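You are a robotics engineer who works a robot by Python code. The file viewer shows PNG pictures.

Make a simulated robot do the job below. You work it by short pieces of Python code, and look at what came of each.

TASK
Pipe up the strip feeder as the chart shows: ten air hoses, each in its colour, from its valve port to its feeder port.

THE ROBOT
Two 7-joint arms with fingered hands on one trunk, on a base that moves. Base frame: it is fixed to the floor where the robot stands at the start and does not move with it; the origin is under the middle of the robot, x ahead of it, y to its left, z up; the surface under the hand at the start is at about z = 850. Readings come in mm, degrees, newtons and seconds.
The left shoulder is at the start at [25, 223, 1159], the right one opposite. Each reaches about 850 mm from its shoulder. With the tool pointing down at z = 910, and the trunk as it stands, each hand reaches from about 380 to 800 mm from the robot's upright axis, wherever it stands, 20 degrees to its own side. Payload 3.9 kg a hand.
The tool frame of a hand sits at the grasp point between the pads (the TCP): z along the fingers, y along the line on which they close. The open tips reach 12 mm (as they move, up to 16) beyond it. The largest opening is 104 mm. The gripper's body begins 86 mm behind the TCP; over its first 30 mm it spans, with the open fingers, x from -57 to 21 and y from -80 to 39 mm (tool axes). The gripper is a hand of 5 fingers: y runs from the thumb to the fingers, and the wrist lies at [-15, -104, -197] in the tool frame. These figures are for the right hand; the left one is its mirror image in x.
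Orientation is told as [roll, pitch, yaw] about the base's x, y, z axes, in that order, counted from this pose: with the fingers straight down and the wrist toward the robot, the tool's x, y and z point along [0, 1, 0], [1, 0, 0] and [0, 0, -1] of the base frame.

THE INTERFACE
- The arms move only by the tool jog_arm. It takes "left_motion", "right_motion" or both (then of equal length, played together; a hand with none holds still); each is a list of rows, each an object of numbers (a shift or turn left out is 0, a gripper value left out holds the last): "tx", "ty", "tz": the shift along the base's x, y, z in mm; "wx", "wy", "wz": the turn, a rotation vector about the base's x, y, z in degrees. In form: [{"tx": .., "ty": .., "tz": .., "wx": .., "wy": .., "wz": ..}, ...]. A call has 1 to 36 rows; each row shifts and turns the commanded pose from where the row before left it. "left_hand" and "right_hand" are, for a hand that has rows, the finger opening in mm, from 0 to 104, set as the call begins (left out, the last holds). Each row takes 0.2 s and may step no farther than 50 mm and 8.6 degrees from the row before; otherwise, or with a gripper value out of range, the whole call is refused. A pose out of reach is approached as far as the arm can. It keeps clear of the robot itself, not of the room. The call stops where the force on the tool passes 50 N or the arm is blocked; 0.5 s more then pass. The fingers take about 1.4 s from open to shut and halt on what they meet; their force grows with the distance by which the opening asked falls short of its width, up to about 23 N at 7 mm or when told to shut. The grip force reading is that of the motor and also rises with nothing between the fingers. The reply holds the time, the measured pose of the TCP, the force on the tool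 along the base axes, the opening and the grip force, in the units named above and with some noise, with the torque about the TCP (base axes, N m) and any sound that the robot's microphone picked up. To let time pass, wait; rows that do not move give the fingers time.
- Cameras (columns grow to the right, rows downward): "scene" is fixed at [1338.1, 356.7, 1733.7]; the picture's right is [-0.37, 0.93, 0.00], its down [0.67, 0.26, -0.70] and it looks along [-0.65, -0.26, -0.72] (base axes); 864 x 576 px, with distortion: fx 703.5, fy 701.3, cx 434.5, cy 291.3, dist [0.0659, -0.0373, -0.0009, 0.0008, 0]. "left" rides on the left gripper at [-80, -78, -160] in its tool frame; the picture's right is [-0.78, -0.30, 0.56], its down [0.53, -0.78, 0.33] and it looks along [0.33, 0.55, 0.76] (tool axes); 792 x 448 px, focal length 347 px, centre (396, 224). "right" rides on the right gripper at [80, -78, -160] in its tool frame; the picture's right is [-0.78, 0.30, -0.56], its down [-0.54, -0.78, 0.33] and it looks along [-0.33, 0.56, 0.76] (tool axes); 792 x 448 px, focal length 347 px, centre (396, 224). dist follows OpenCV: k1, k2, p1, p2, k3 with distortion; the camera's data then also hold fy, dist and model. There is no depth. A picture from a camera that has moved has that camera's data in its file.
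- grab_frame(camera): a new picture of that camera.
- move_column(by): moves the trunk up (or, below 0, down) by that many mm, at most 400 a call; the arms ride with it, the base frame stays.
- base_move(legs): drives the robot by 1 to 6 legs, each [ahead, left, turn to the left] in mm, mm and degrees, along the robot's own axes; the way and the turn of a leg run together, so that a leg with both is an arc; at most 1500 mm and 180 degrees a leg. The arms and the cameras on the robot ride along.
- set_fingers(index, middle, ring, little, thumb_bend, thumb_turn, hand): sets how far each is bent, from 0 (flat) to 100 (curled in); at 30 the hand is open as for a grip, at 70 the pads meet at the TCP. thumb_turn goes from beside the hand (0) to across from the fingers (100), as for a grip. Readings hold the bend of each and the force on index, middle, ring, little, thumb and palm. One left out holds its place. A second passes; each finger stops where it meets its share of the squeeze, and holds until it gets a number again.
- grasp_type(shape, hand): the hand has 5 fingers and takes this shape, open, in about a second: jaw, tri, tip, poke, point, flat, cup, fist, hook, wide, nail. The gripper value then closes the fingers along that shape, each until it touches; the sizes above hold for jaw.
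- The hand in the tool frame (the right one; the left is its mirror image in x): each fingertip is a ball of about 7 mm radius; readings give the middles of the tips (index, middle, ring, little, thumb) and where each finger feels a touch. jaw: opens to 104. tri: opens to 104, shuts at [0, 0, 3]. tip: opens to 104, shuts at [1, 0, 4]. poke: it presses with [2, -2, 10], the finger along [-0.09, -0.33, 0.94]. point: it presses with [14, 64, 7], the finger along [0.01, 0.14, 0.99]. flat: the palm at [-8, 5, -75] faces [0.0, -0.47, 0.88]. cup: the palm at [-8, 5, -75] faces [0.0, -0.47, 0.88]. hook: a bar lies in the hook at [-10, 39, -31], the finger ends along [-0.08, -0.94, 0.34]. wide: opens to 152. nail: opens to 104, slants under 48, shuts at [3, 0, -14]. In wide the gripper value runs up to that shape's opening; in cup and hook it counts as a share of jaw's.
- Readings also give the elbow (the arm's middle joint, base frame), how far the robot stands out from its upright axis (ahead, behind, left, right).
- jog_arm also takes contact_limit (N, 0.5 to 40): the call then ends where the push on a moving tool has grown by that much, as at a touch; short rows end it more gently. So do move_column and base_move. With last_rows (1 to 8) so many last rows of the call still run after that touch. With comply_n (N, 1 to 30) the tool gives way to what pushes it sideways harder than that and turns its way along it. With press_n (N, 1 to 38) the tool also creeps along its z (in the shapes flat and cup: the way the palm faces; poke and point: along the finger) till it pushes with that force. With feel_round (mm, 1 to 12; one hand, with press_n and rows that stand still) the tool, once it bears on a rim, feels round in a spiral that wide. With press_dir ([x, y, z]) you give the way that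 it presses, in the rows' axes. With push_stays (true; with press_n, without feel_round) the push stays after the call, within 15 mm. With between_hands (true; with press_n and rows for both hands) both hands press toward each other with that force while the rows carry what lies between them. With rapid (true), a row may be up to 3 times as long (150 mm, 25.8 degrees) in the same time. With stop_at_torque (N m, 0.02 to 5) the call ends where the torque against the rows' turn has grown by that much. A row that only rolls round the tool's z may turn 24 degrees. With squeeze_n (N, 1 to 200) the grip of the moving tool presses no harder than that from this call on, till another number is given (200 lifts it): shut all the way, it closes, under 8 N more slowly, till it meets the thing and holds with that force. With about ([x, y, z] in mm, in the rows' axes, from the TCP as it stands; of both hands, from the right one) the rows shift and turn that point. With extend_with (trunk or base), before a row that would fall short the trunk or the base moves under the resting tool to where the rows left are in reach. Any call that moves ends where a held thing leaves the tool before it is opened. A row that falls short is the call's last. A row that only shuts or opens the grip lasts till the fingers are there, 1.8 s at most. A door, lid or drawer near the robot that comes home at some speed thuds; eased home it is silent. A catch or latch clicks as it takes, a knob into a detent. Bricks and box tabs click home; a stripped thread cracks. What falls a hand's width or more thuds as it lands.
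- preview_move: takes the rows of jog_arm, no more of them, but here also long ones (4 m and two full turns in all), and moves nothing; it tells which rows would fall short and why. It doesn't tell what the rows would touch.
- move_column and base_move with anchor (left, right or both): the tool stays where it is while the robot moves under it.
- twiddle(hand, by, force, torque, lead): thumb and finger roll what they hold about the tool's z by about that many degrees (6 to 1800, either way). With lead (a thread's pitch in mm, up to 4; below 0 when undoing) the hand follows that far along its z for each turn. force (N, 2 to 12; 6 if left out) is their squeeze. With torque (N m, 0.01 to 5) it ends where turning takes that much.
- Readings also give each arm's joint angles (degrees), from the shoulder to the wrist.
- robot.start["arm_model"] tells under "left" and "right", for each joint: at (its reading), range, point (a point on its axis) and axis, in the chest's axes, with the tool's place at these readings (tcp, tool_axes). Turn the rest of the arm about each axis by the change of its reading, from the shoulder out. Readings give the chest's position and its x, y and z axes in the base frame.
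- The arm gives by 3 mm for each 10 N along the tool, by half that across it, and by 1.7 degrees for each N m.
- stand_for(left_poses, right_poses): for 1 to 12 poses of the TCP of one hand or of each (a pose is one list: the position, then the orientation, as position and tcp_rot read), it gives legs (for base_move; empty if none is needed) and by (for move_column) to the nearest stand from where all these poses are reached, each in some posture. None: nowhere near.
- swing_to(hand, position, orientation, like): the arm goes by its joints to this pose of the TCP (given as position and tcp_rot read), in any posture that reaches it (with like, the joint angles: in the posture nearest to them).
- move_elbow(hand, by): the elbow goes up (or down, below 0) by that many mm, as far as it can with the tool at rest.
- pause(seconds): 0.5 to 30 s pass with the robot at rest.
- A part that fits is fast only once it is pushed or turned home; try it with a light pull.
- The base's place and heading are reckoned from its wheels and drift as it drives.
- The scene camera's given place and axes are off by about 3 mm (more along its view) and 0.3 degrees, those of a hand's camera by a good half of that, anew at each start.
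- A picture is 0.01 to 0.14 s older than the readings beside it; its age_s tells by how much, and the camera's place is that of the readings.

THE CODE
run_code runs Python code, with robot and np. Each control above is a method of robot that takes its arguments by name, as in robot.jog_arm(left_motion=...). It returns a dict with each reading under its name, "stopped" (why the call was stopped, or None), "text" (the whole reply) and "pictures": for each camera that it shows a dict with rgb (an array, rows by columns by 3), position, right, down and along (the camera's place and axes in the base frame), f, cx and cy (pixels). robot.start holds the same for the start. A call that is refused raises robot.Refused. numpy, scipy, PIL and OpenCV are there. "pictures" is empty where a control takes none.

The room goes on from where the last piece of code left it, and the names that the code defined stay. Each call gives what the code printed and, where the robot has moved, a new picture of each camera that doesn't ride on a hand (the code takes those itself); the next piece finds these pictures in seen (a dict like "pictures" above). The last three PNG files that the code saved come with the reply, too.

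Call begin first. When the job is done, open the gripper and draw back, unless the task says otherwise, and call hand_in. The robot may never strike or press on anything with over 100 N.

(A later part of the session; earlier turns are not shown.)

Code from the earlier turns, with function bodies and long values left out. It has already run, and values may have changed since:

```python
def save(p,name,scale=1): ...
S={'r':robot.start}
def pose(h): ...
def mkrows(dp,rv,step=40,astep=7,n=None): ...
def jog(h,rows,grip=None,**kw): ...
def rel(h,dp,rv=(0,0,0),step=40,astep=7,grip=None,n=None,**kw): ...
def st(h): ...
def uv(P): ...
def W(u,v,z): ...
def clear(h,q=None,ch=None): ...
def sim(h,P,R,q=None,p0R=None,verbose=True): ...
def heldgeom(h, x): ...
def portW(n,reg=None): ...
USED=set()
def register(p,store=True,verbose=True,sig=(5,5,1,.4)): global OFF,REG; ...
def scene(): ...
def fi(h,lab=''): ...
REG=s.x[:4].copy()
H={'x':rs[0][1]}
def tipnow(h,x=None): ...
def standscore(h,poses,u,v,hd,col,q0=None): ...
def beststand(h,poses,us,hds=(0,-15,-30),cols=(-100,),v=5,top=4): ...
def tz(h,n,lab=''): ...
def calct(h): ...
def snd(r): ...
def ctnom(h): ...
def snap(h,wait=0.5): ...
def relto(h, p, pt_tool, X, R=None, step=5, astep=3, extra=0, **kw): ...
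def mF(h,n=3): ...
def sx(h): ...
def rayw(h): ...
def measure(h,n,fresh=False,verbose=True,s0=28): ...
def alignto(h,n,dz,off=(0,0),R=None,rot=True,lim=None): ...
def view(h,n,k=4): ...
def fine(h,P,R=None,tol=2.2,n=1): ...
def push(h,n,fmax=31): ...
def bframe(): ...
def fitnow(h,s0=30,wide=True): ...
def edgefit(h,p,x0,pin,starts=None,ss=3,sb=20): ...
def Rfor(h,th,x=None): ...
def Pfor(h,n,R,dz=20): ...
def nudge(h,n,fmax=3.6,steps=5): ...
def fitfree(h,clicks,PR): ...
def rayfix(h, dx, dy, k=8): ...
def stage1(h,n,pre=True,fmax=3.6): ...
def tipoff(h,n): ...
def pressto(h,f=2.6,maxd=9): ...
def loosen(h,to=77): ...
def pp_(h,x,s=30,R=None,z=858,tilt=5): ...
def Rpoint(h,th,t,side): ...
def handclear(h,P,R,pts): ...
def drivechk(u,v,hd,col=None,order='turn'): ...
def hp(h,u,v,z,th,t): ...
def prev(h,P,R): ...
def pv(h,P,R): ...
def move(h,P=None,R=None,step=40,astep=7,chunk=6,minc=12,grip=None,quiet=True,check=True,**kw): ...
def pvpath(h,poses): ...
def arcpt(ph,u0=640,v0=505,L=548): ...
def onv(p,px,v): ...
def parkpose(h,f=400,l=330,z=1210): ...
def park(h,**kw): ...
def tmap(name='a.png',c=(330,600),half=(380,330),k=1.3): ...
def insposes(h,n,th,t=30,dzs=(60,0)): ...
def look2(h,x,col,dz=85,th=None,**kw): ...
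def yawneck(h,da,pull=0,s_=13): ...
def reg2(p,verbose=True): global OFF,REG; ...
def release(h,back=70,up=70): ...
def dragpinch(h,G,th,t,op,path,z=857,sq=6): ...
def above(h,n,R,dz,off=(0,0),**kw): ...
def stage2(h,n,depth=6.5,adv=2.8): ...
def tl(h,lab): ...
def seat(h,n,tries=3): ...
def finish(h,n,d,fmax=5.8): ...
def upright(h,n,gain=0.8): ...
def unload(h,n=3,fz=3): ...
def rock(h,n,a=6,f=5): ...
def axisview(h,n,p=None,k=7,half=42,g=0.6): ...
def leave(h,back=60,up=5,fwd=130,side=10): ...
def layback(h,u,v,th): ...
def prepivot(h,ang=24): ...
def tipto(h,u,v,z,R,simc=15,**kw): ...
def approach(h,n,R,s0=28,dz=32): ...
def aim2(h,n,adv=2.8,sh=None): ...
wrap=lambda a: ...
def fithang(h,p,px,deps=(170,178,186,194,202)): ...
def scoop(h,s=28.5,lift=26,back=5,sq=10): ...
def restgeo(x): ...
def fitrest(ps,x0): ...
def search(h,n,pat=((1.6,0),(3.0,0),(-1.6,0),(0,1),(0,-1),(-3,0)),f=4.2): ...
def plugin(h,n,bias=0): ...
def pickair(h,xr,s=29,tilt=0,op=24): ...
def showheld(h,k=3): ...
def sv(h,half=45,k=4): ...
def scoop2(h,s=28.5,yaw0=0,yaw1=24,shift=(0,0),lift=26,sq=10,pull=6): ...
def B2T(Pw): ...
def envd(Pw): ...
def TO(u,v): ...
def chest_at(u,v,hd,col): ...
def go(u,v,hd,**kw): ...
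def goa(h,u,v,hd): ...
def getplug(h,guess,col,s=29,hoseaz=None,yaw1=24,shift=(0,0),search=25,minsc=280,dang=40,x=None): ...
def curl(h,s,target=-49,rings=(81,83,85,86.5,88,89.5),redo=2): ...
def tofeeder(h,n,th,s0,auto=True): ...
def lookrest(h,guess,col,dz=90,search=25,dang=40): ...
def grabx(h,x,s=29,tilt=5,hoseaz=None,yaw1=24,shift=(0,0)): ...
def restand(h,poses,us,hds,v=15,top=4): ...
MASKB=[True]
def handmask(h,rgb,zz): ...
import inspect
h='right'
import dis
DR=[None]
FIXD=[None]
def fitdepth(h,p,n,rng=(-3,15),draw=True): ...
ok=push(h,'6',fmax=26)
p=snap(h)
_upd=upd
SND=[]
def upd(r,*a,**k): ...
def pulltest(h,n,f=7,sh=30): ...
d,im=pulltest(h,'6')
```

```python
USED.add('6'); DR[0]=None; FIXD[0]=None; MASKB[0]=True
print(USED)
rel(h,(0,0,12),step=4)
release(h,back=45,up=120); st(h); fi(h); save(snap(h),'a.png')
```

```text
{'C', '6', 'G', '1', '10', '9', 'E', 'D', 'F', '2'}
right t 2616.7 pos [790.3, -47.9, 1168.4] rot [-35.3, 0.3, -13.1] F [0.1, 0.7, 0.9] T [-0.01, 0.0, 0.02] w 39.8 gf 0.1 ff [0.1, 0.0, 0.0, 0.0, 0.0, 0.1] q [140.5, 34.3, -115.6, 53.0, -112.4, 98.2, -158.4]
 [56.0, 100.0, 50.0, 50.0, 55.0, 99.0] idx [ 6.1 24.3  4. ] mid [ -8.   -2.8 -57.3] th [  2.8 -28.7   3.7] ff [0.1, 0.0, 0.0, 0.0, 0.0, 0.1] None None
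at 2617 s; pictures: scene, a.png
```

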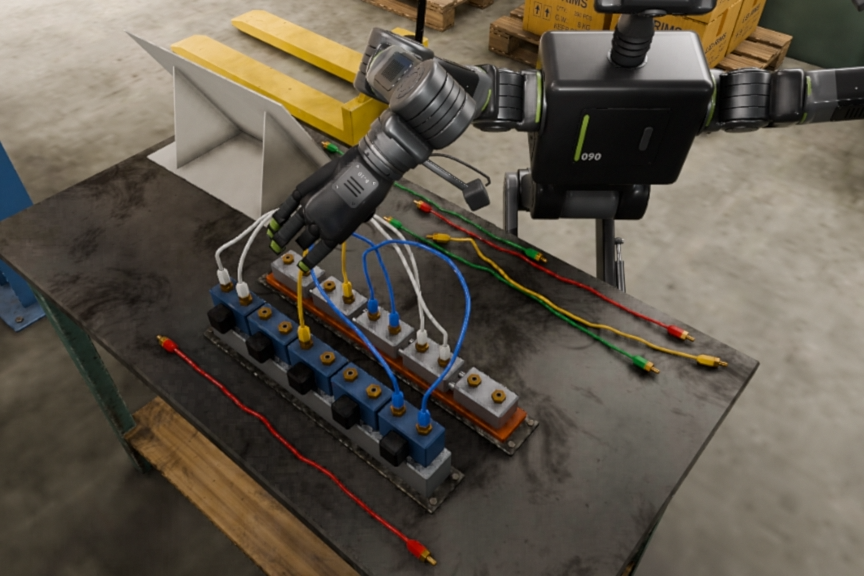

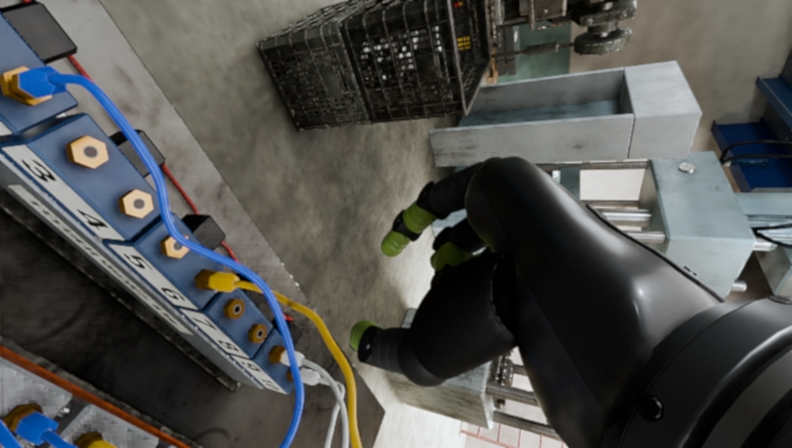

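```python
rel(h,(0,0,50),step=15)
upd(robot.grasp_type(shape='nail',hand=h)); park(h); tmap()
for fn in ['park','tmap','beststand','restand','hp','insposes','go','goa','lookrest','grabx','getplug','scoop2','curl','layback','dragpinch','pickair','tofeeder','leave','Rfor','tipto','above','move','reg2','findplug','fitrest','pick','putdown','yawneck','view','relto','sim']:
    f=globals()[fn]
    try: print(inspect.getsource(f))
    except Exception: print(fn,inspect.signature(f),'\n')
```

```text
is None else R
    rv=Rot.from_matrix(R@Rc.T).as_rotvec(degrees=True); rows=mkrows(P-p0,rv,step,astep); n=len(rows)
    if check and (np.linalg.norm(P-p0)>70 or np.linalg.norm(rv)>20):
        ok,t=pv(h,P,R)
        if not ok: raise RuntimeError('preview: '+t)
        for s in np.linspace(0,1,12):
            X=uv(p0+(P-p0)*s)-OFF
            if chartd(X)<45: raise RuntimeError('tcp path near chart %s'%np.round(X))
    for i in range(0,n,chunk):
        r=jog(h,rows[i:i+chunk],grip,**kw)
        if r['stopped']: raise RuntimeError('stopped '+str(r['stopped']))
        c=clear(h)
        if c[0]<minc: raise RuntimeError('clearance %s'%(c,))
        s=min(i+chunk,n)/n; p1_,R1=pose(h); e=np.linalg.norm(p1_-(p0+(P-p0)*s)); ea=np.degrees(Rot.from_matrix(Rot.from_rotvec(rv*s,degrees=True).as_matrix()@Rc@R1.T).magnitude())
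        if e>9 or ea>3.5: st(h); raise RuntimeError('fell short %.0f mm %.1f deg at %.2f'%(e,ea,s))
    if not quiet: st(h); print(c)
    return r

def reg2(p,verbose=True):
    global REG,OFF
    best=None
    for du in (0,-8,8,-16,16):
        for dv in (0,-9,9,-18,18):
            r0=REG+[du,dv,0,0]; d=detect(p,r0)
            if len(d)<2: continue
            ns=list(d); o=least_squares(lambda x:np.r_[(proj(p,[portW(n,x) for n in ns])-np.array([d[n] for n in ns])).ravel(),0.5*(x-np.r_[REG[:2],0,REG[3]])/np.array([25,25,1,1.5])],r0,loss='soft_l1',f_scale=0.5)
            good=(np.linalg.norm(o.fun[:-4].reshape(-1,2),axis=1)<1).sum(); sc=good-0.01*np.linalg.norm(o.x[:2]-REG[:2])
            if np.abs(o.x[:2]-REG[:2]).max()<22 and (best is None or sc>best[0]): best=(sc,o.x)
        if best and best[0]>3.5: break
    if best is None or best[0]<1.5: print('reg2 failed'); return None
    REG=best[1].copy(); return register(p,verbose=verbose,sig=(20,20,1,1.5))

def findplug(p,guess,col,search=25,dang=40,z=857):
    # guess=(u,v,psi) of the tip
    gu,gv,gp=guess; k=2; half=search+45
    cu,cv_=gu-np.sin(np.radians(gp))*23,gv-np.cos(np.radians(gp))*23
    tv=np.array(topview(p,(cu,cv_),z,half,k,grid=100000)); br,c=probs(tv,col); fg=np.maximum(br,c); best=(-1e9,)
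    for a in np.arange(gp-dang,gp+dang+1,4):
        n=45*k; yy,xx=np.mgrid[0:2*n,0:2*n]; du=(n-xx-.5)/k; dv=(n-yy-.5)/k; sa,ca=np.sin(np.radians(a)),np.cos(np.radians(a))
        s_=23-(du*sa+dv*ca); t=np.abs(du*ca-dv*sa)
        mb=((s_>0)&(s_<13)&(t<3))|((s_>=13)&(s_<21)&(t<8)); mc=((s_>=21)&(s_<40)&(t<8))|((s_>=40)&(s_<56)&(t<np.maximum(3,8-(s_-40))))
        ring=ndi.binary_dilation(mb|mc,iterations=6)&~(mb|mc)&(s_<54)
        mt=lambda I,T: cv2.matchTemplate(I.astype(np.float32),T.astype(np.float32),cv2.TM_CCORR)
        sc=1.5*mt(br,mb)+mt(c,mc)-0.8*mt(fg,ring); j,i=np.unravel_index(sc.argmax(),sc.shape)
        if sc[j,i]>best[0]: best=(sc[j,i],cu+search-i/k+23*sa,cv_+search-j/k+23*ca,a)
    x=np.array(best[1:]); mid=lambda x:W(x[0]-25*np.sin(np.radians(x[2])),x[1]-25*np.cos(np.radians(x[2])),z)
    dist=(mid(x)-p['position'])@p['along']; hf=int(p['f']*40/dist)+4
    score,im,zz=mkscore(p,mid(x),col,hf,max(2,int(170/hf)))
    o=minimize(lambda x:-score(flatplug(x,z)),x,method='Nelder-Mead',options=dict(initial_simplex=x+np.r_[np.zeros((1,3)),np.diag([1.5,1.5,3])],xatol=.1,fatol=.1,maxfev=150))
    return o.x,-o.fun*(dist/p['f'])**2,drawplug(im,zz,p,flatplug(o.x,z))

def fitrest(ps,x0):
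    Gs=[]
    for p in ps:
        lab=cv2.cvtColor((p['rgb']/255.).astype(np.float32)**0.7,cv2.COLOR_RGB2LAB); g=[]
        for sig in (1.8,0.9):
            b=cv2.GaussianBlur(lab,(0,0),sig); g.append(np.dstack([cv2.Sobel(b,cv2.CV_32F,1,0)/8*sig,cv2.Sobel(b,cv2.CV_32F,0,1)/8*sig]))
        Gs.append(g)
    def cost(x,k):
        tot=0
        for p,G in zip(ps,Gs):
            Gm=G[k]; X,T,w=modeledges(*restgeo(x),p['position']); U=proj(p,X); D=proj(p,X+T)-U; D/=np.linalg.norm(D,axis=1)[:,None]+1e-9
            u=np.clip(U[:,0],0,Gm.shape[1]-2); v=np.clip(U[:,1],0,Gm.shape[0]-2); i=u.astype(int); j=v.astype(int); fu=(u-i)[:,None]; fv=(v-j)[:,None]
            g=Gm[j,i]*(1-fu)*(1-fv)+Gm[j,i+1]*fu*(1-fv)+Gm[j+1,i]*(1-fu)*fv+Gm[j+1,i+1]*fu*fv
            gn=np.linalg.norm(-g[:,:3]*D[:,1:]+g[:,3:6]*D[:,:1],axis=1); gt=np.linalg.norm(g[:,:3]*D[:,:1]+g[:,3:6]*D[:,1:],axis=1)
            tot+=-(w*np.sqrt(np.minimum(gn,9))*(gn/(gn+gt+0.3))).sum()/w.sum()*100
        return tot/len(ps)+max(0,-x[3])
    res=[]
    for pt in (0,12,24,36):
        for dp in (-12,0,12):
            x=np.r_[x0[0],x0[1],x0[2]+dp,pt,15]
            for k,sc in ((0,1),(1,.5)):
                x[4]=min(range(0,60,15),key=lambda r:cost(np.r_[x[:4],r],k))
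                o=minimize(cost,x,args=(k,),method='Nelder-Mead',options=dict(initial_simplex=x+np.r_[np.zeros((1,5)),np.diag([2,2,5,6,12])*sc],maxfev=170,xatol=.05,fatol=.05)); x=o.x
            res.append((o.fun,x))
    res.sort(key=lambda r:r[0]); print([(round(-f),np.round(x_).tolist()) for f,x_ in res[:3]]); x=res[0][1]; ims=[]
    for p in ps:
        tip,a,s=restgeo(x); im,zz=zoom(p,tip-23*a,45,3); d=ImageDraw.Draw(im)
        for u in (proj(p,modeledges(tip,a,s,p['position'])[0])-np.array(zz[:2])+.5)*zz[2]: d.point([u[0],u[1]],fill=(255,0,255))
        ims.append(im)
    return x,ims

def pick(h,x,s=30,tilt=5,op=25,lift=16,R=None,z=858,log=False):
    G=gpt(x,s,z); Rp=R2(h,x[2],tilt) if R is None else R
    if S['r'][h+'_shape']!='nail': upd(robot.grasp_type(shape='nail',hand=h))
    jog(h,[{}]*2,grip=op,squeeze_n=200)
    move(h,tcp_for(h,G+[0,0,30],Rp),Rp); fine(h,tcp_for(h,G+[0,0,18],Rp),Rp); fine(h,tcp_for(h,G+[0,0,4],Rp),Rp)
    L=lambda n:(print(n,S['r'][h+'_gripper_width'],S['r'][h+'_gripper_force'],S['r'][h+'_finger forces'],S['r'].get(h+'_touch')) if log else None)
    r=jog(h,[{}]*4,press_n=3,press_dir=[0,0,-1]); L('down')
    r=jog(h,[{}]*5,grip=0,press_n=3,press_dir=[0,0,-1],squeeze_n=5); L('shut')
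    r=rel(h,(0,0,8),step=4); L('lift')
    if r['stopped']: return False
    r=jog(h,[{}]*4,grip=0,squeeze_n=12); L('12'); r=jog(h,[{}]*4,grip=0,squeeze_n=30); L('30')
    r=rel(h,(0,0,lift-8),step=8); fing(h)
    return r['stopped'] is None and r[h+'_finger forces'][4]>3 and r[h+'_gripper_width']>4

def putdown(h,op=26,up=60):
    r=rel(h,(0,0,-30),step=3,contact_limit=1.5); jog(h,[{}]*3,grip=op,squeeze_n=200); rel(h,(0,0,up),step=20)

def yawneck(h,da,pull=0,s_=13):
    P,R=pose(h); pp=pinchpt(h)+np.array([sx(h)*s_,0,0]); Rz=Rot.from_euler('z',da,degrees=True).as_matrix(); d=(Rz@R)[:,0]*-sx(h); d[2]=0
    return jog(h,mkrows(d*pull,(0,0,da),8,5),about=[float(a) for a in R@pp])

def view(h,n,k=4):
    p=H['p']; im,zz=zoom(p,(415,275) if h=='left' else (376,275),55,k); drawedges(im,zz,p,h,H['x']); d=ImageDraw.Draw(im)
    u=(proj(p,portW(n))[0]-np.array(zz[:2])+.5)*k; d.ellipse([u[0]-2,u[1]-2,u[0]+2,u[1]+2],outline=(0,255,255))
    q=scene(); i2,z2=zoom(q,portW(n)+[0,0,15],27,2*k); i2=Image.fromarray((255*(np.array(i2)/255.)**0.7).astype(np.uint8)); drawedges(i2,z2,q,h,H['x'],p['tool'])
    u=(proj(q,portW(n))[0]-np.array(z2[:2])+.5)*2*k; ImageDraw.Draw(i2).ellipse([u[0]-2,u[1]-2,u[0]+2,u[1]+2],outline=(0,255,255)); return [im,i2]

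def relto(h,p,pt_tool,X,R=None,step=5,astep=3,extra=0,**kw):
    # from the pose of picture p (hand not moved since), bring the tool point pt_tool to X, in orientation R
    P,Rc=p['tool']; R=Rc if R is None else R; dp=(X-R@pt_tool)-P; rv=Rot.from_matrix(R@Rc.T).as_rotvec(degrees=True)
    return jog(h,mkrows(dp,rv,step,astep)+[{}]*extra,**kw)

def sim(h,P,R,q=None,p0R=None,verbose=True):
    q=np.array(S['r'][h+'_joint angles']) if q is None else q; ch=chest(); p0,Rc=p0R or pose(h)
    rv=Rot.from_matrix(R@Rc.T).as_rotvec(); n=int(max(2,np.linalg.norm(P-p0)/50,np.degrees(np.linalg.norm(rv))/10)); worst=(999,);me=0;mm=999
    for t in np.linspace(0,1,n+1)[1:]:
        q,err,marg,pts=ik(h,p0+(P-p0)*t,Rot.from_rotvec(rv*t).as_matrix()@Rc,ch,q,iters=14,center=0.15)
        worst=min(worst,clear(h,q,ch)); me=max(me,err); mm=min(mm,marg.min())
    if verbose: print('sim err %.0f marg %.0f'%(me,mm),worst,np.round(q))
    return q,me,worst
at 2623 s; pictures: scene, a.png
```

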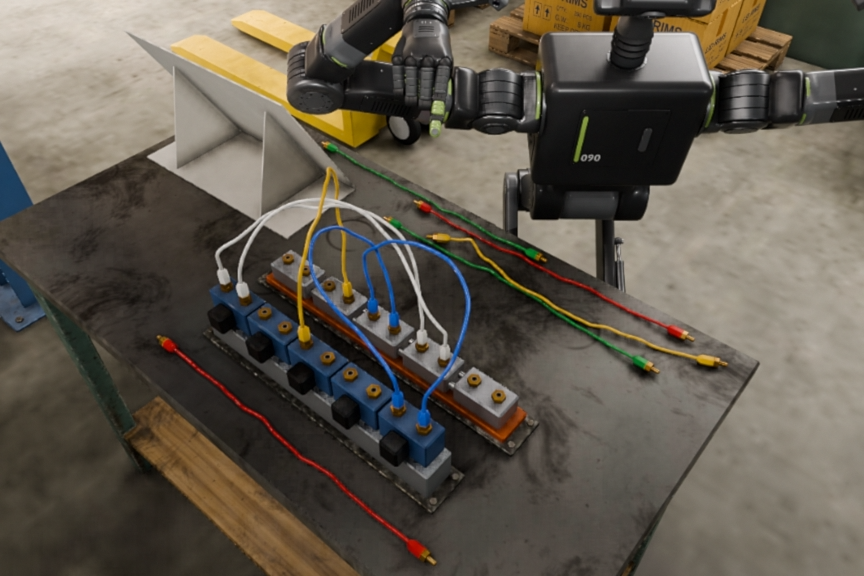

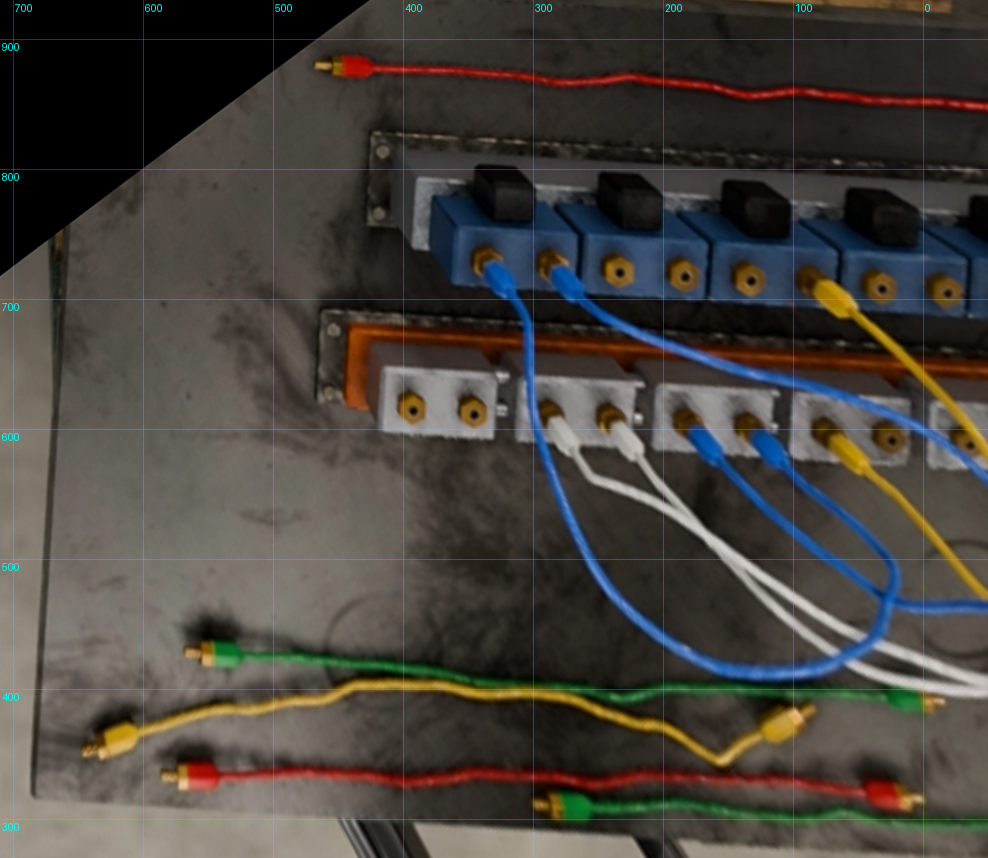

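```python
h='left'; MASKB[0]=True
print(REG, B2T(W(85,390,857)))
poses=[hp(h,110,375,950,125,5),hp(h,110,375,858,125,5),hp(h,110,375,895,150,0),hp(h,110,375,895,100,0)]+insposes(h,'H',55,35)
b=beststand(h,poses,(-80,-40,0,40,80,120),(0,-15,-30,-45),v=10,top=8)
st('left'); st('right')
```

```text
[-41.4  -7.6  -2.1  -3.7] [107.  404.9 859.1]
(np.float64(9.5), 120, 0, -100, array([107.,   6., -91.,  77.,  49., -81.,  31.]))
(np.float64(9.1), 80, 0, -100, array([107.,  13., -91.,  83.,  49., -81.,  30.]))
(np.float64(5.0), 40, 0, -100, array([106.,  19., -90.,  87.,  49., -80.,  28.]))
(np.float64(1.2), 0, 0, -100, array([105.,  26., -88.,  91.,  48., -79.,  25.]))
(np.float64(0.9), 120, -15, -100, array([111.,  28., -95.,  94.,  51., -87.,  39.]))
(np.float64(-22.5), 80, -15, -100, array([110.,  35., -94.,  99.,  50., -87.,  37.]))
(np.float64(-27.5), -40, 0, -100, array([104.,  32., -86.,  94.,  48., -78.,  22.]))
(np.float64(-53.2), -80, 0, -100, array([102.,  37., -84.,  96.,  48., -76.,  18.]))
left t 2623.2 pos [367.4, 662.2, 1209.3] rot [-0.3, -29.9, 17.5] F [-0.5, -0.3, 0.6] T [0.01, 0.01, 0.0] w 25.0 gf 0.1 ff [0.1, 0.0, 0.1, 0.1, 0.0, 0.0] q [142.4, 77.7, -69.1, 121.7, 84.5, -90.0, 43.1]
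right t 2623.2 pos [566.1, 28.9, 1211.5] rot [0.0, -29.9, 17.5] F [0.2, -1.1, 0.7] T [0.0, 0.0, -0.02] w 103.5 gf 0.0 ff [0.1, 0.0, 0.1, 0.0, 0.0, 0.0] q [151.9, 77.9, -79.2, 121.6, -94.7, 88.7, -136.5]
at 2623 s; pictures: none, as the robot has not moved
```

```python
go(100,15,0); q=scene(); 
x,xr=lookrest(h,(85,388,-58),'yellow'); save(S['lastp'],'b.png')
```

```text
drive clearance (13, 'right', 'elbow', 'chart') (13, 'right', 'elbow', 'chart')
Traceback (most recent call last):
  File "code247", line 1, in <module>
    go(100,15,0); q=scene();
    ~~^^^^^^^^^^
  File "code216", line 9, in go
    def go(u,v,hd,**kw): uo,vo=TO(u,v); return _go(uo,vo,hd+REG[3],**kw)
                                               ~~~^^^^^^^^^^^^^^^^^^^^^^
  File "code110", line 14, in go
    if max(w1[0],w2[0])<minc: raise RuntimeError('drive unsafe')
                              ^^^^^^^^^^^^^^^^^^^^^^^^^^^^^^^^^^
RuntimeError: drive unsafe
at 2623 s; pictures: none, as the robot has not moved
```

```python
upd(robot.move_elbow(hand='right',by=110)); print(S['r']['right_elbow']); st('right')
go(100,15,0); print(clear('right'))
x,xr=lookrest(h,(85,388,-58),'yellow'); save(S['lastp'],'b.png')
```

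```text
[342.0, -255.4, 1125.8]
right t 2624.1 pos [566.3, 29.0, 1211.7] rot [0.0, -29.9, 17.4] F [0.1, -0.4, 0.0] T [-0.01, 0.0, 0.02] w 103.5 gf 0.2 ff [0.1, 0.1, 0.0, 0.0, 0.1, 0.0] q [163.7, 77.8, -91.7, 121.2, -93.2, 86.4, -136.4]
drive clearance (21, 'right', 'elbow', 'chart') (21, 'right', 'elbow', 'chart')
Traceback (most recent call last):
  File "code249", line 2, in <module>
    go(100,15,0); print(clear('right'))
    ~~^^^^^^^^^^
  File "code216", line 9, in go
    def go(u,v,hd,**kw): uo,vo=TO(u,v); return _go(uo,vo,hd+REG[3],**kw)
                                               ~~~^^^^^^^^^^^^^^^^^^^^^^
  File "code110", line 14, in go
    if max(w1[0],w2[0])<minc: raise RuntimeError('drive unsafe')
                              ^^^^^^^^^^^^^^^^^^^^^^^^^^^^^^^^^^
RuntimeError: drive unsafe
at 2624 s; pictures: scene
```

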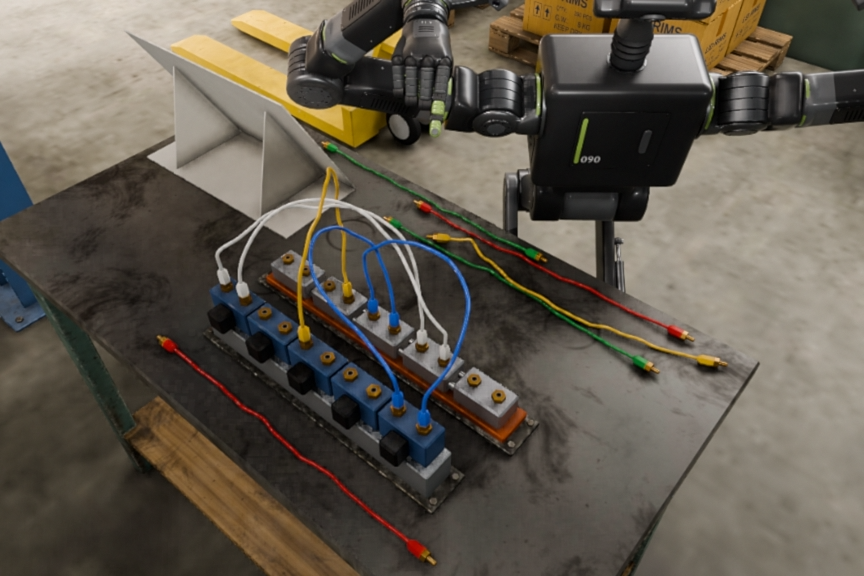

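```python
qR=np.array(S['r']['right_joint angles']); qL=np.array(S['r']['left_joint angles'])
for u_,hd in ((240,40),(240,35),(240,30),(240,20),(240,10),(240,0),(170,0),(100,0)):
    ch=chest_at(u_,15,hd,-100); print(u_,hd,clear('right',qR,ch),clear('left',qL,ch))
```

```text
240 40 (24, 'elbow', 'chart') (410, 'upper', 'table')
240 35 (52, 'elbow', 'chart') (388, 'upper', 'table')
240 30 (83, 'elbow', 'chart') (365, 'upper', 'table')
240 20 (151, 'elbow', 'chart') (319, 'upper', 'table')
240 10 (169, 'palm', 'chart') (275, 'upper', 'table')
240 0 (212, 'palm', 'chart') (236, 'upper', 'table')
170 0 (212, 'palm', 'chart') (236, 'upper', 'table')
100 0 (212, 'palm', 'chart') (236, 'upper', 'table')
at 2624 s; pictures: none, as the robot has not moved
```

```python
go(100,15,0,minc=15); print(clear('right'))
x,xr=lookrest(h,(85,388,-58),'yellow'); save(S['lastp'],'b.png')
```

```text
drive clearance (21, 'right', 'elbow', 'chart') (21, 'right', 'elbow', 'chart')
base u,v [102.8   0.3] head -20.9
(202, 'palm', 'chart')
[(221, [90.0, 394.0, -60.0, 10.0, 23.0]), (221, [90.0, 394.0, -60.0, 10.0, 23.0]), (221, [90.0, 394.0, -60.0, 10.0, 23.0])]
flat [ 90.4 394.  -61.9] 825 rest [ 89.9 394.4 -59.7  10.2  23. ]
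at 2632 s; pictures: scene, a.png, b.png
```

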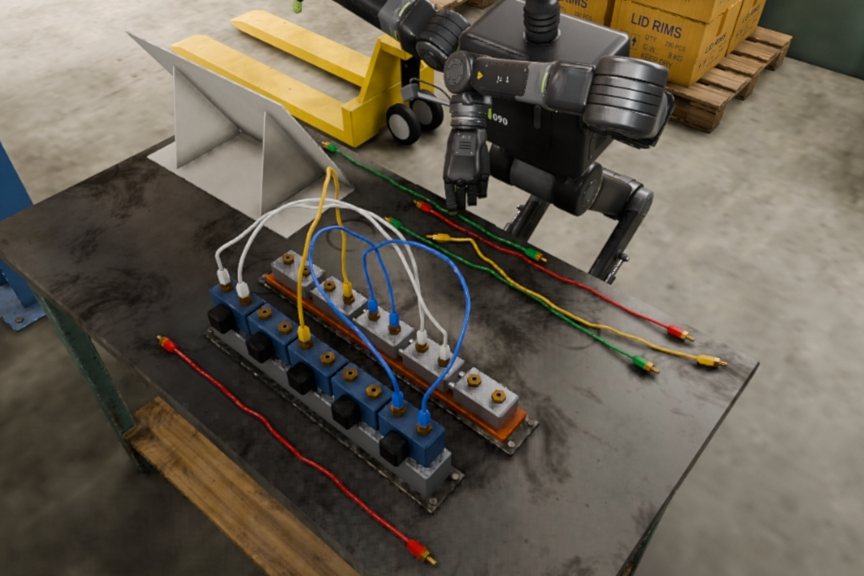

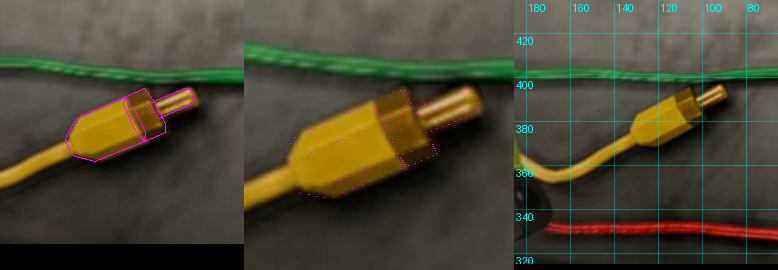

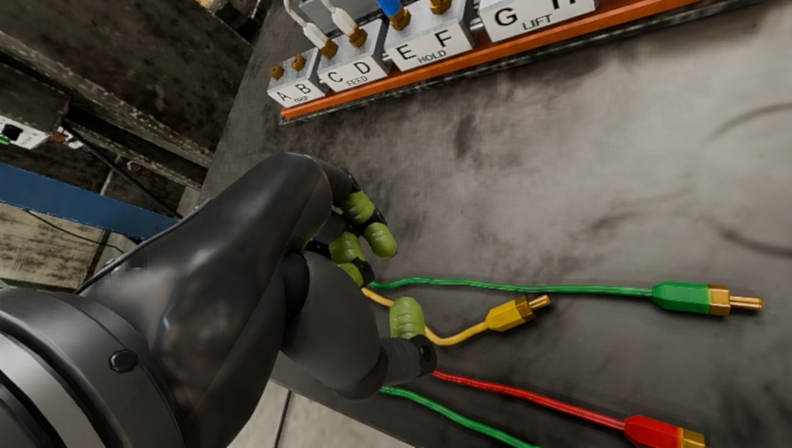

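```python
x,xr=lookrest(h,(-10,395,-92),'green'); save(S['lastp'],'b.png'); print(clear(h))
poses=[hp(h,20,397,858,88,5),hp(h,20,397,895,112,0)]+insposes(h,'J',35,35)
restand(h,poses,(40,100,140),(0,-15))
poses=[hp(h,20,397,858,88,5),hp(h,20,397,895,112,0)]+insposes(h,'J',50,35)
restand(h,poses,(40,100,140),(0,-15))
```

```text
[(220, [-14.0, 399.0, -93.0, 0.0, 2.0]), (220, [-14.0, 399.0, -93.0, 0.0, 2.0]), (220, [-14.0, 399.0, -93.0, 0.0, 2.0])]
flat [-13.2 398.9 -92.4] 644 rest [-13.5 398.8 -92.8   0.3   1.9]
(135, 'cam', 'chart')
(np.float64(21.3), 140, -15, [105.0, 23.0, -88.0, 91.0, 49.0, -77.0, 23.0], (72, 'palm', 'feeder'))
(np.float64(20.3), 100, 0, [103.0, 9.0, -85.0, 80.0, 49.0, -71.0, 14.0], (73, 'palm', 'feeder'))
(np.float64(19.1), 40, 0, [102.0, 18.0, -84.0, 88.0, 50.0, -70.0, 12.0], (71, 'palm', 'feeder'))
(np.float64(17.3), 100, -15, [104.0, 30.0, -87.0, 97.0, 49.0, -77.0, 22.0], (68, 'palm', 'feeder'))
(np.float64(21.3), 140, -15, [110.0, 17.0, -94.0, 85.0, 51.0, -85.0, 37.0], (43, 'cam', 'chart'))
(np.float64(20.3), 100, 0, [106.0, 3.0, -89.0, 75.0, 49.0, -79.0, 28.0], (45, 'cam', 'chart'))
(np.float64(19.1), 40, 0, [106.0, 13.0, -89.0, 84.0, 49.0, -79.0, 27.0], (45, 'cam', 'chart'))
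(np.float64(17.3), 100, -15, [110.0, 24.0, -94.0, 92.0, 50.0, -85.0, 37.0], (43, 'cam', 'chart'))
at 2635 s; pictures: scene, a.png, b.png
```

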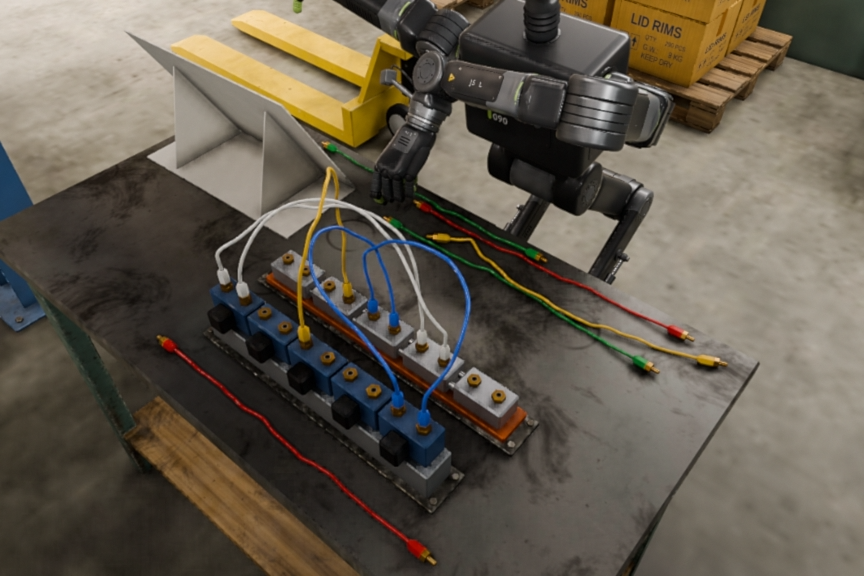

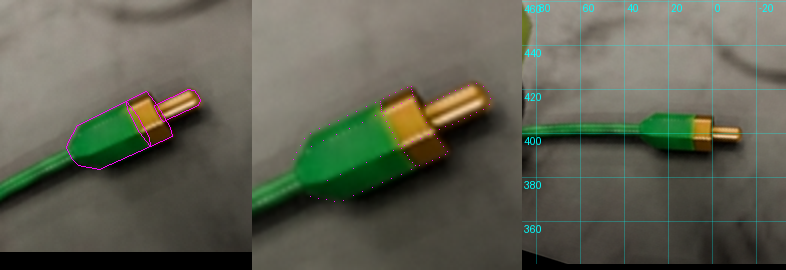

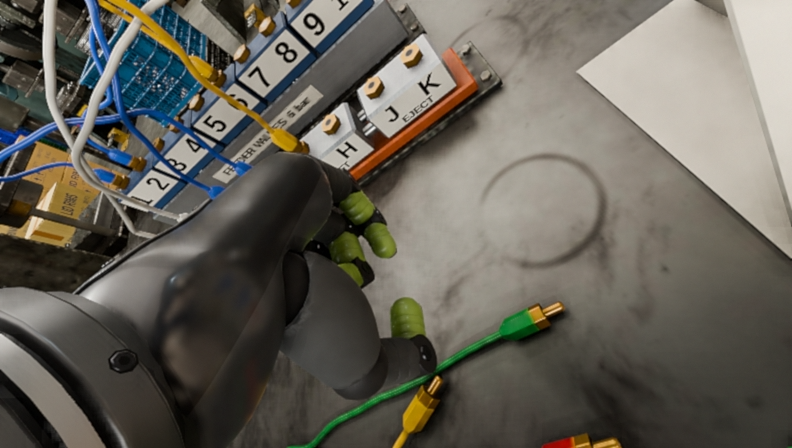

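```python
ok=grabx(h,xr[:3],tilt=5); print(ok,H['x']); fi(h)
```

```text
idx [ -4.2   9.  -13.2] mid [  8.   -1.6 -58.5] thumb [ -2.6 -14.5 -15.2] touch [[-1.6, 5.3, -10.4], None, None, None, [-1.6, -8.5, -10.9]] ff [19.5, 0.0, 0.0, 0.0, 20.9, 0.0] w 6.2 F [-0.3, 0.3, -0.8] pos [ 17.2 401.  852.9]
 ring 81 [79.0, 81.0] ff 9.8 10.3 x [-7.0, -1.0, -9.0, 27.0, -61.0, 6.0, 55.0] 191
 ring 83 [81.0, 82.0] ff 8.6 10.3 x [-7.0, -1.0, -9.0, 27.0, -54.0, 4.0, 56.0] 190
 ring 85 [83.0, 85.0] ff 8.0 9.0 x [-6.0, -0.0, -9.0, 28.0, -47.0, 3.0, 12.0] 195
True [ -5.7  -0.3  -9.3  27.9 -47.2   2.9  12.2]
 [74.0, 100.0, 83.0, 85.0, 50.0, 100.0] idx [ -7.6   9.7 -10.6] mid [  8.   -1.6 -58.5] th [ -3.  -14.8 -14.1] ff [8.0, 0.1, 0.1, 0.0, 9.0, 0.1] [[-8.4, 5.4, -6.8], None, None, None, [-3.0, -8.8, -10.2]] None
at 2666 s; pictures: scene, a.png
```

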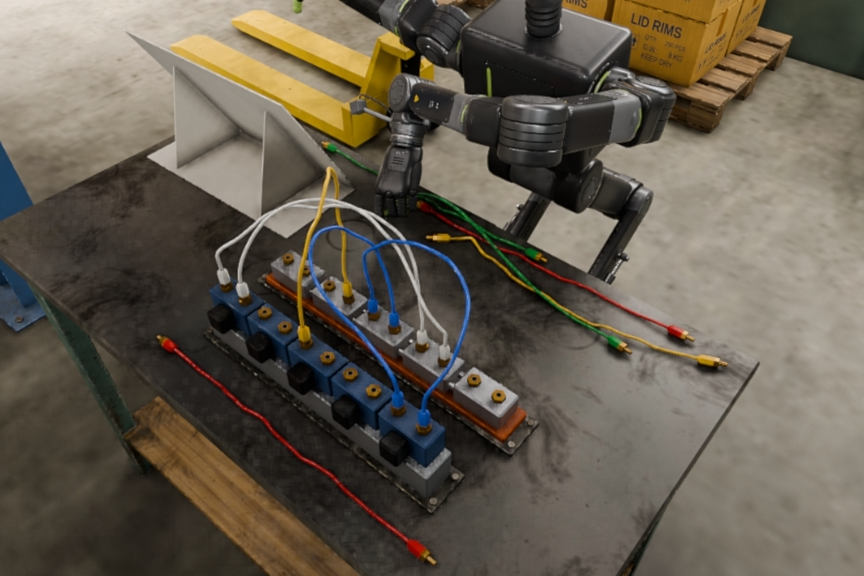

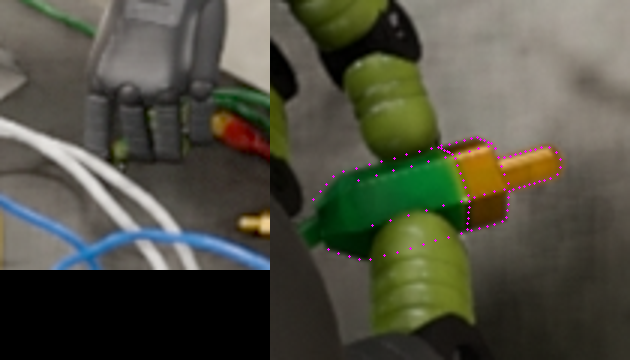

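```python
MASKB[0]=False
R=Rfor(h,40); pu=uv(portW('J')); 
for P_ in (W(pu[0],pu[1]-115,965),portW('J')+[0,0,42],portW('J')):
    sim(h,P_-R@heldgeom(h,H['x'])[0],R)
tofeeder(h,'J',40,28,auto=False)
```

```text
sim err 0 marg 19 (65, 'cam', 'chart') [ 127.    2. -102.  100.   60.  -82.   38.]
sim err 0 marg 20 (28, 'cam', 'chart') [ 117.    1. -100.   77.   55.  -72.   20.]
sim err 0 marg 20 (20, 'cam', 'chart') [ 113.    1. -102.   78.   50.  -71.   24.]
 [74.0, 100.0, 84.0, 85.0, 50.0, 100.0] idx [ -7.6   9.7 -10.6] mid [  8.   -1.6 -58.5] th [ -3.1 -13.7 -15.1] ff [7.6, 0.1, 0.0, 0.0, 7.5, 0.0] [[-8.1, 5.2, -7.9], None, None, None, [-2.7, -9.1, -10.8]] None
reg [-38.4  -7.8  -1.8  -3.1] ['H', 'J', 'K'] med res 0.05
pin [-4.6 -1.2 -9.6] held [ -4.7  -0.5  -9.8  28.6 -39.8  -0.4   9.7] score 187 tip-port [ 1.4 -1.3 32.8] lean [7.5 3.8]
 [74.0, 100.0, 84.0, 85.0, 50.0, 100.0] idx [ -7.6   9.7 -10.6] mid [  8.   -1.6 -58.5] th [ -3.1 -13.7 -15.1] ff [6.3, 0.0, 0.1, 0.1, 6.9, 0.1] [[-7.0, 6.0, -7.7], None, None, None, [-2.1, -8.7, -10.8]] None
reg [-39.6  -6.3  -0.2  -2.9] ['H', 'J', 'K'] med res 0.11
pin [-4.6 -1.2 -9.6] held [ -4.7  -0.3  -9.8  28.7 -39.5  -0.5  12.4] score 186 tip-port [ 0.2 -1.  14. ] lean [0.1 0.1]
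at 2683 s; pictures: scene, a.png, b.png
```

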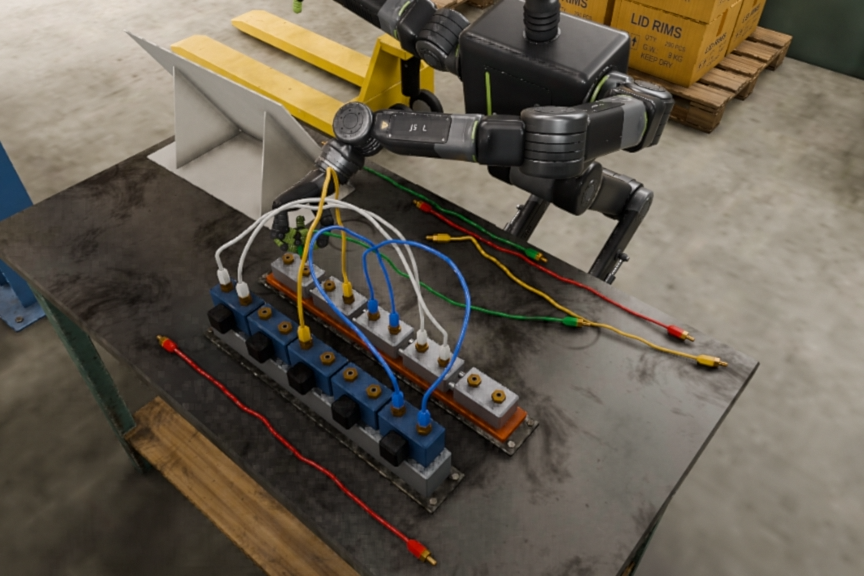

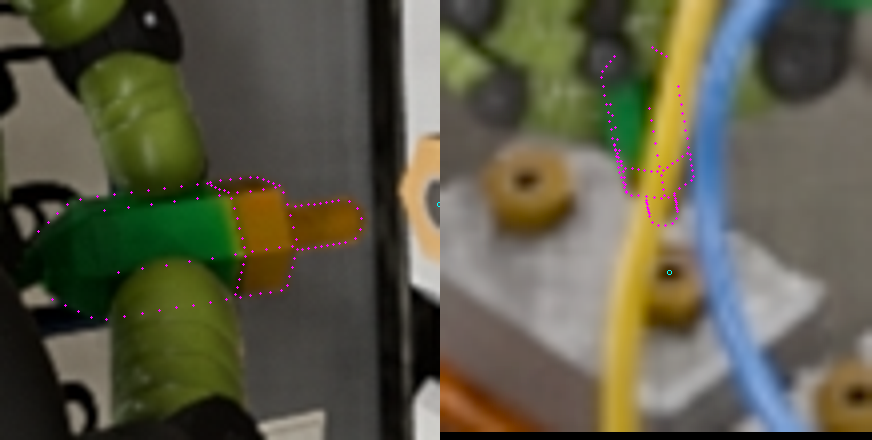

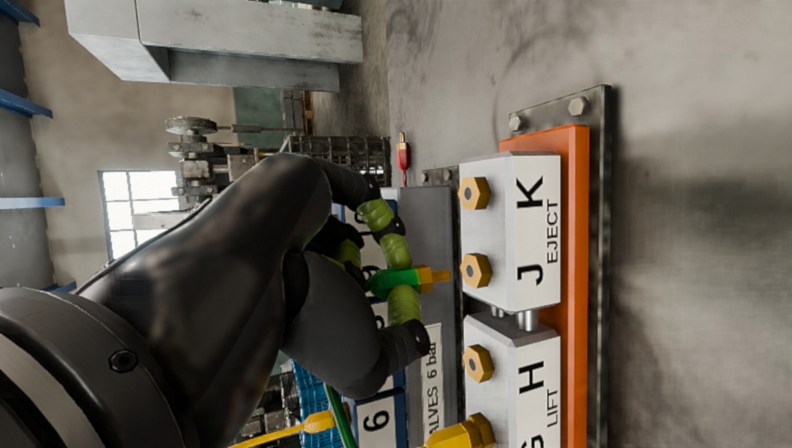

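```python
print(clear(h)); ok=plugin(h,'J'); print(ok,sorted(USED)); fi(h); save(snap(h),'c.png'); print(clear(h))
```

```text
(75, 'cam', 'chart')
reg [-38.3  -6.8  -2.3  -2.9] ['H', 'J', 'K'] med res 0.09
pin [-4.6 -1.2 -9.6] held [ -4.7  -0.2  -9.8  28.7 -39.7  -0.8  12.6] score 184 tip-port [0.1 0.9 4.2] lean [ 0.3 -0.3]
J depth 3.4 lean 1.3 score 152
  nudge [-0.5 -0.1  4.1] 7.3 7.2
J depth 3.7 lean 2.3 score 152
  nudge [-0.3 -0.7  5.3] 8.2 7.0
  nudge [-0.8 -0.1  6.4] 8.0 7.5
J depth 4.5 lean 3.3 score 148
loosened [74.0, 100.0, 80.0, 81.0, 50.0, 100.0] [25.2, -10.1, -21.6] [8.0, 0.0, 0.0, 0.0, 7.3, 0.1]
J depth 5.7 lean -4.2 score 199
pinch error [-0.3 -0.2  0. ]
closed 23.1 [12.5, 0.0, 0.0, 0.0, 15.2, 0.0]
   [sound] ['heard: snap']
['heard: snap']
push 5/2 8/2 11/1 14/1 5/2 dz -15.2 True
J depth 13.1 lean 0.6 score 202
True ['1', '10', '2', '6', '9', 'C', 'D', 'E', 'F', 'G', 'J']
 [56.0, 100.0, 77.0, 77.0, 54.0, 99.0] idx [-5.7 25.3  3.8] mid [  9.3  -1.2 -59.5] th [ -2.9 -29.5   3.2] ff [0.1, 0.1, 0.0, 0.0, 0.1, 0.0] None None
(74, 'cam', 'chart')
at 2714 s; pictures: scene, a.png, c.png
```

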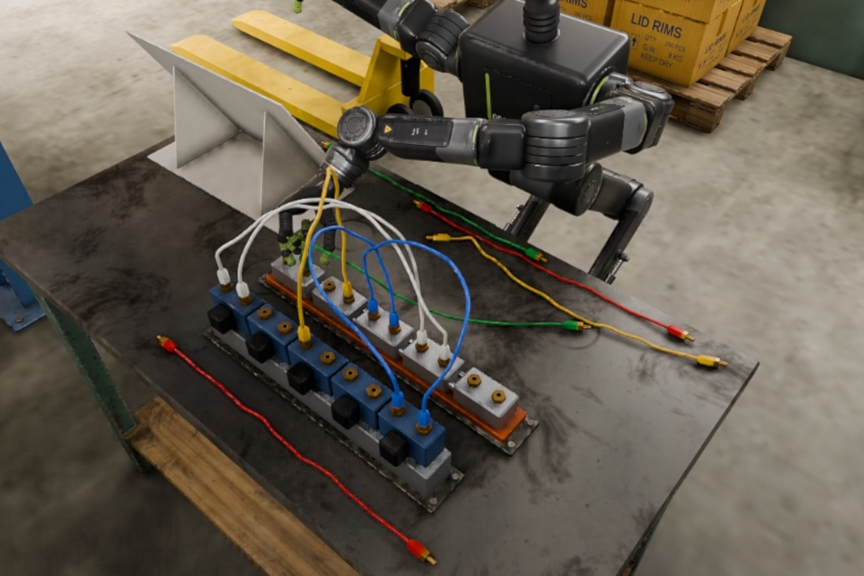

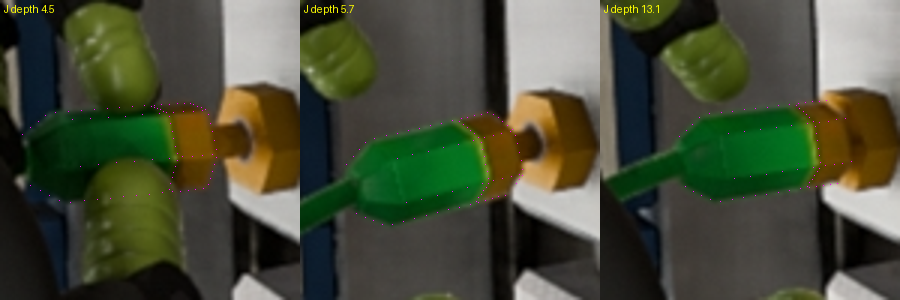

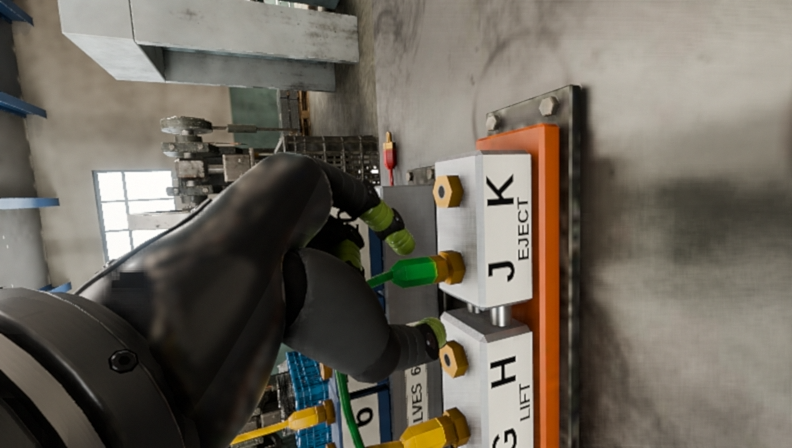

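```python
release(h,back=50,up=5); print(clear(h)); save(snap(h),'a.png'); fi(h)
P,R=pose(h); sim(h,P+W(15,-120,15),R)
```

```text
(61, 'cam', 'chart')
 [56.0, 100.0, 50.0, 50.0, 55.0, 99.0] idx [-5.7 25.3  3.8] mid [  7.5  -1.7 -59.6] th [ -2.9 -29.5   3.2] ff [0.0, 0.1, 0.0, 0.0, 0.0, 0.0] None None
sim err 0 marg 26 (70, 'palm', 'chart') [128.   4. -94. 106.  65. -86.  44.]
at 2720 s; pictures: scene, a.png
```

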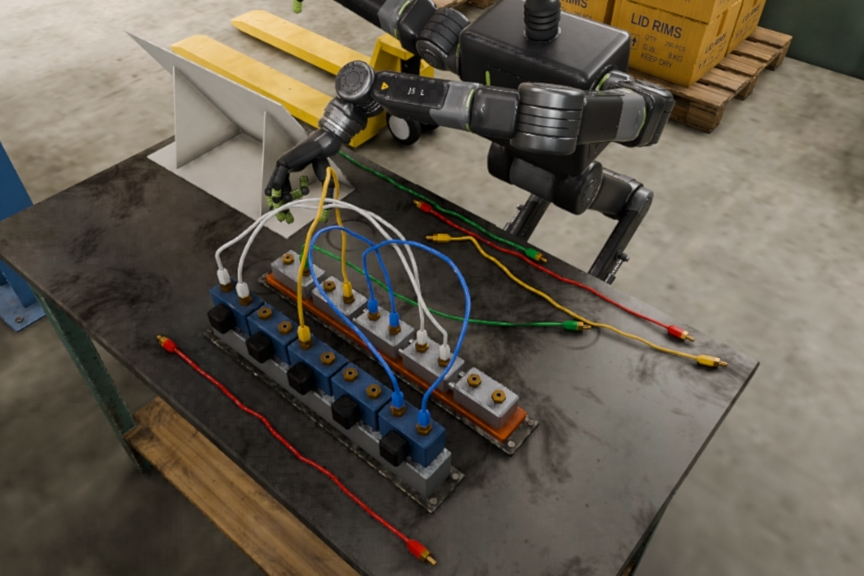

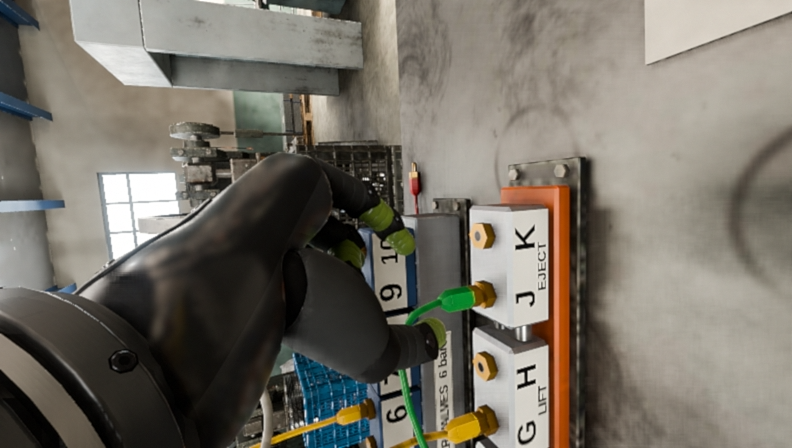

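```python
r=rel(h,W(15,-120,15),step=12,contact_limit=4)
upd(robot.grasp_type(shape='nail',hand=h)); jog(h,[{}]*2,grip=25,squeeze_n=200); park(h); tmap()
h='right'
for th in (-85,-70,-55):
    print(th); restand(h,insposes(h,'8',th,38,dzs=(200,60,0)),(40,100,160,220,280),(10,20,30,40,50),top=4)
```

```text
-85
(np.float64(2.1), 220, 30, [126.0, 46.0, -114.0, 75.0, -123.0, 87.0, -145.0], (29, 'elbow', 'chart'))
(np.float64(1.4), 160, 30, [124.0, 37.0, -115.0, 68.0, -120.0, 88.0, -142.0], (19, 'elbow', 'chart'))
(np.float64(-1.9), 280, 30, [126.0, 55.0, -112.0, 80.0, -126.0, 86.0, -149.0], (41, 'elbow', 'chart'))
(np.float64(-8.5), 280, 40, [126.0, 73.0, -104.0, 89.0, -134.0, 94.0, -153.0], (19, 'elbow', 'chart'))
-70
(np.float64(-26.5), 160, 30, [125.0, 44.0, -113.0, 78.0, -122.0, 79.0, -151.0], (-2, 'elbow', 'chart'))
(np.float64(-32.1), 100, 30, [124.0, 34.0, -114.0, 70.0, -119.0, 79.0, -149.0], (-3, 'elbow', 'chart'))
(np.float64(-38.6), 220, 30, [126.0, 54.0, -111.0, 83.0, -124.0, 79.0, -155.0], (5, 'elbow', 'chart'))
(np.float64(-42.1), 40, 40, [125.0, 41.0, -114.0, 73.0, -121.0, 85.0, -146.0], (-21, 'elbow', 'chart'))
-55
(np.float64(-60.2), 40, 40, [125.0, 49.0, -112.0, 81.0, -123.0, 76.0, -156.0], (-34, 'elbow', 'chart'))
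(np.float64(-71.5), 100, 40, [126.0, 59.0, -109.0, 88.0, -125.0, 77.0, -159.0], (-39, 'elbow', 'chart'))
(np.float64(-86.7), 160, 40, [125.0, 69.0, -105.0, 93.0, -127.0, 77.0, -165.0], (-37, 'elbow', 'chart'))
(np.float64(-87.6), 100, 30, [125.0, 41.0, -112.0, 78.0, -119.0, 69.0, -159.0], (-5, 'elbow', 'chart'))
at 2734 s; pictures: scene, a.png
```

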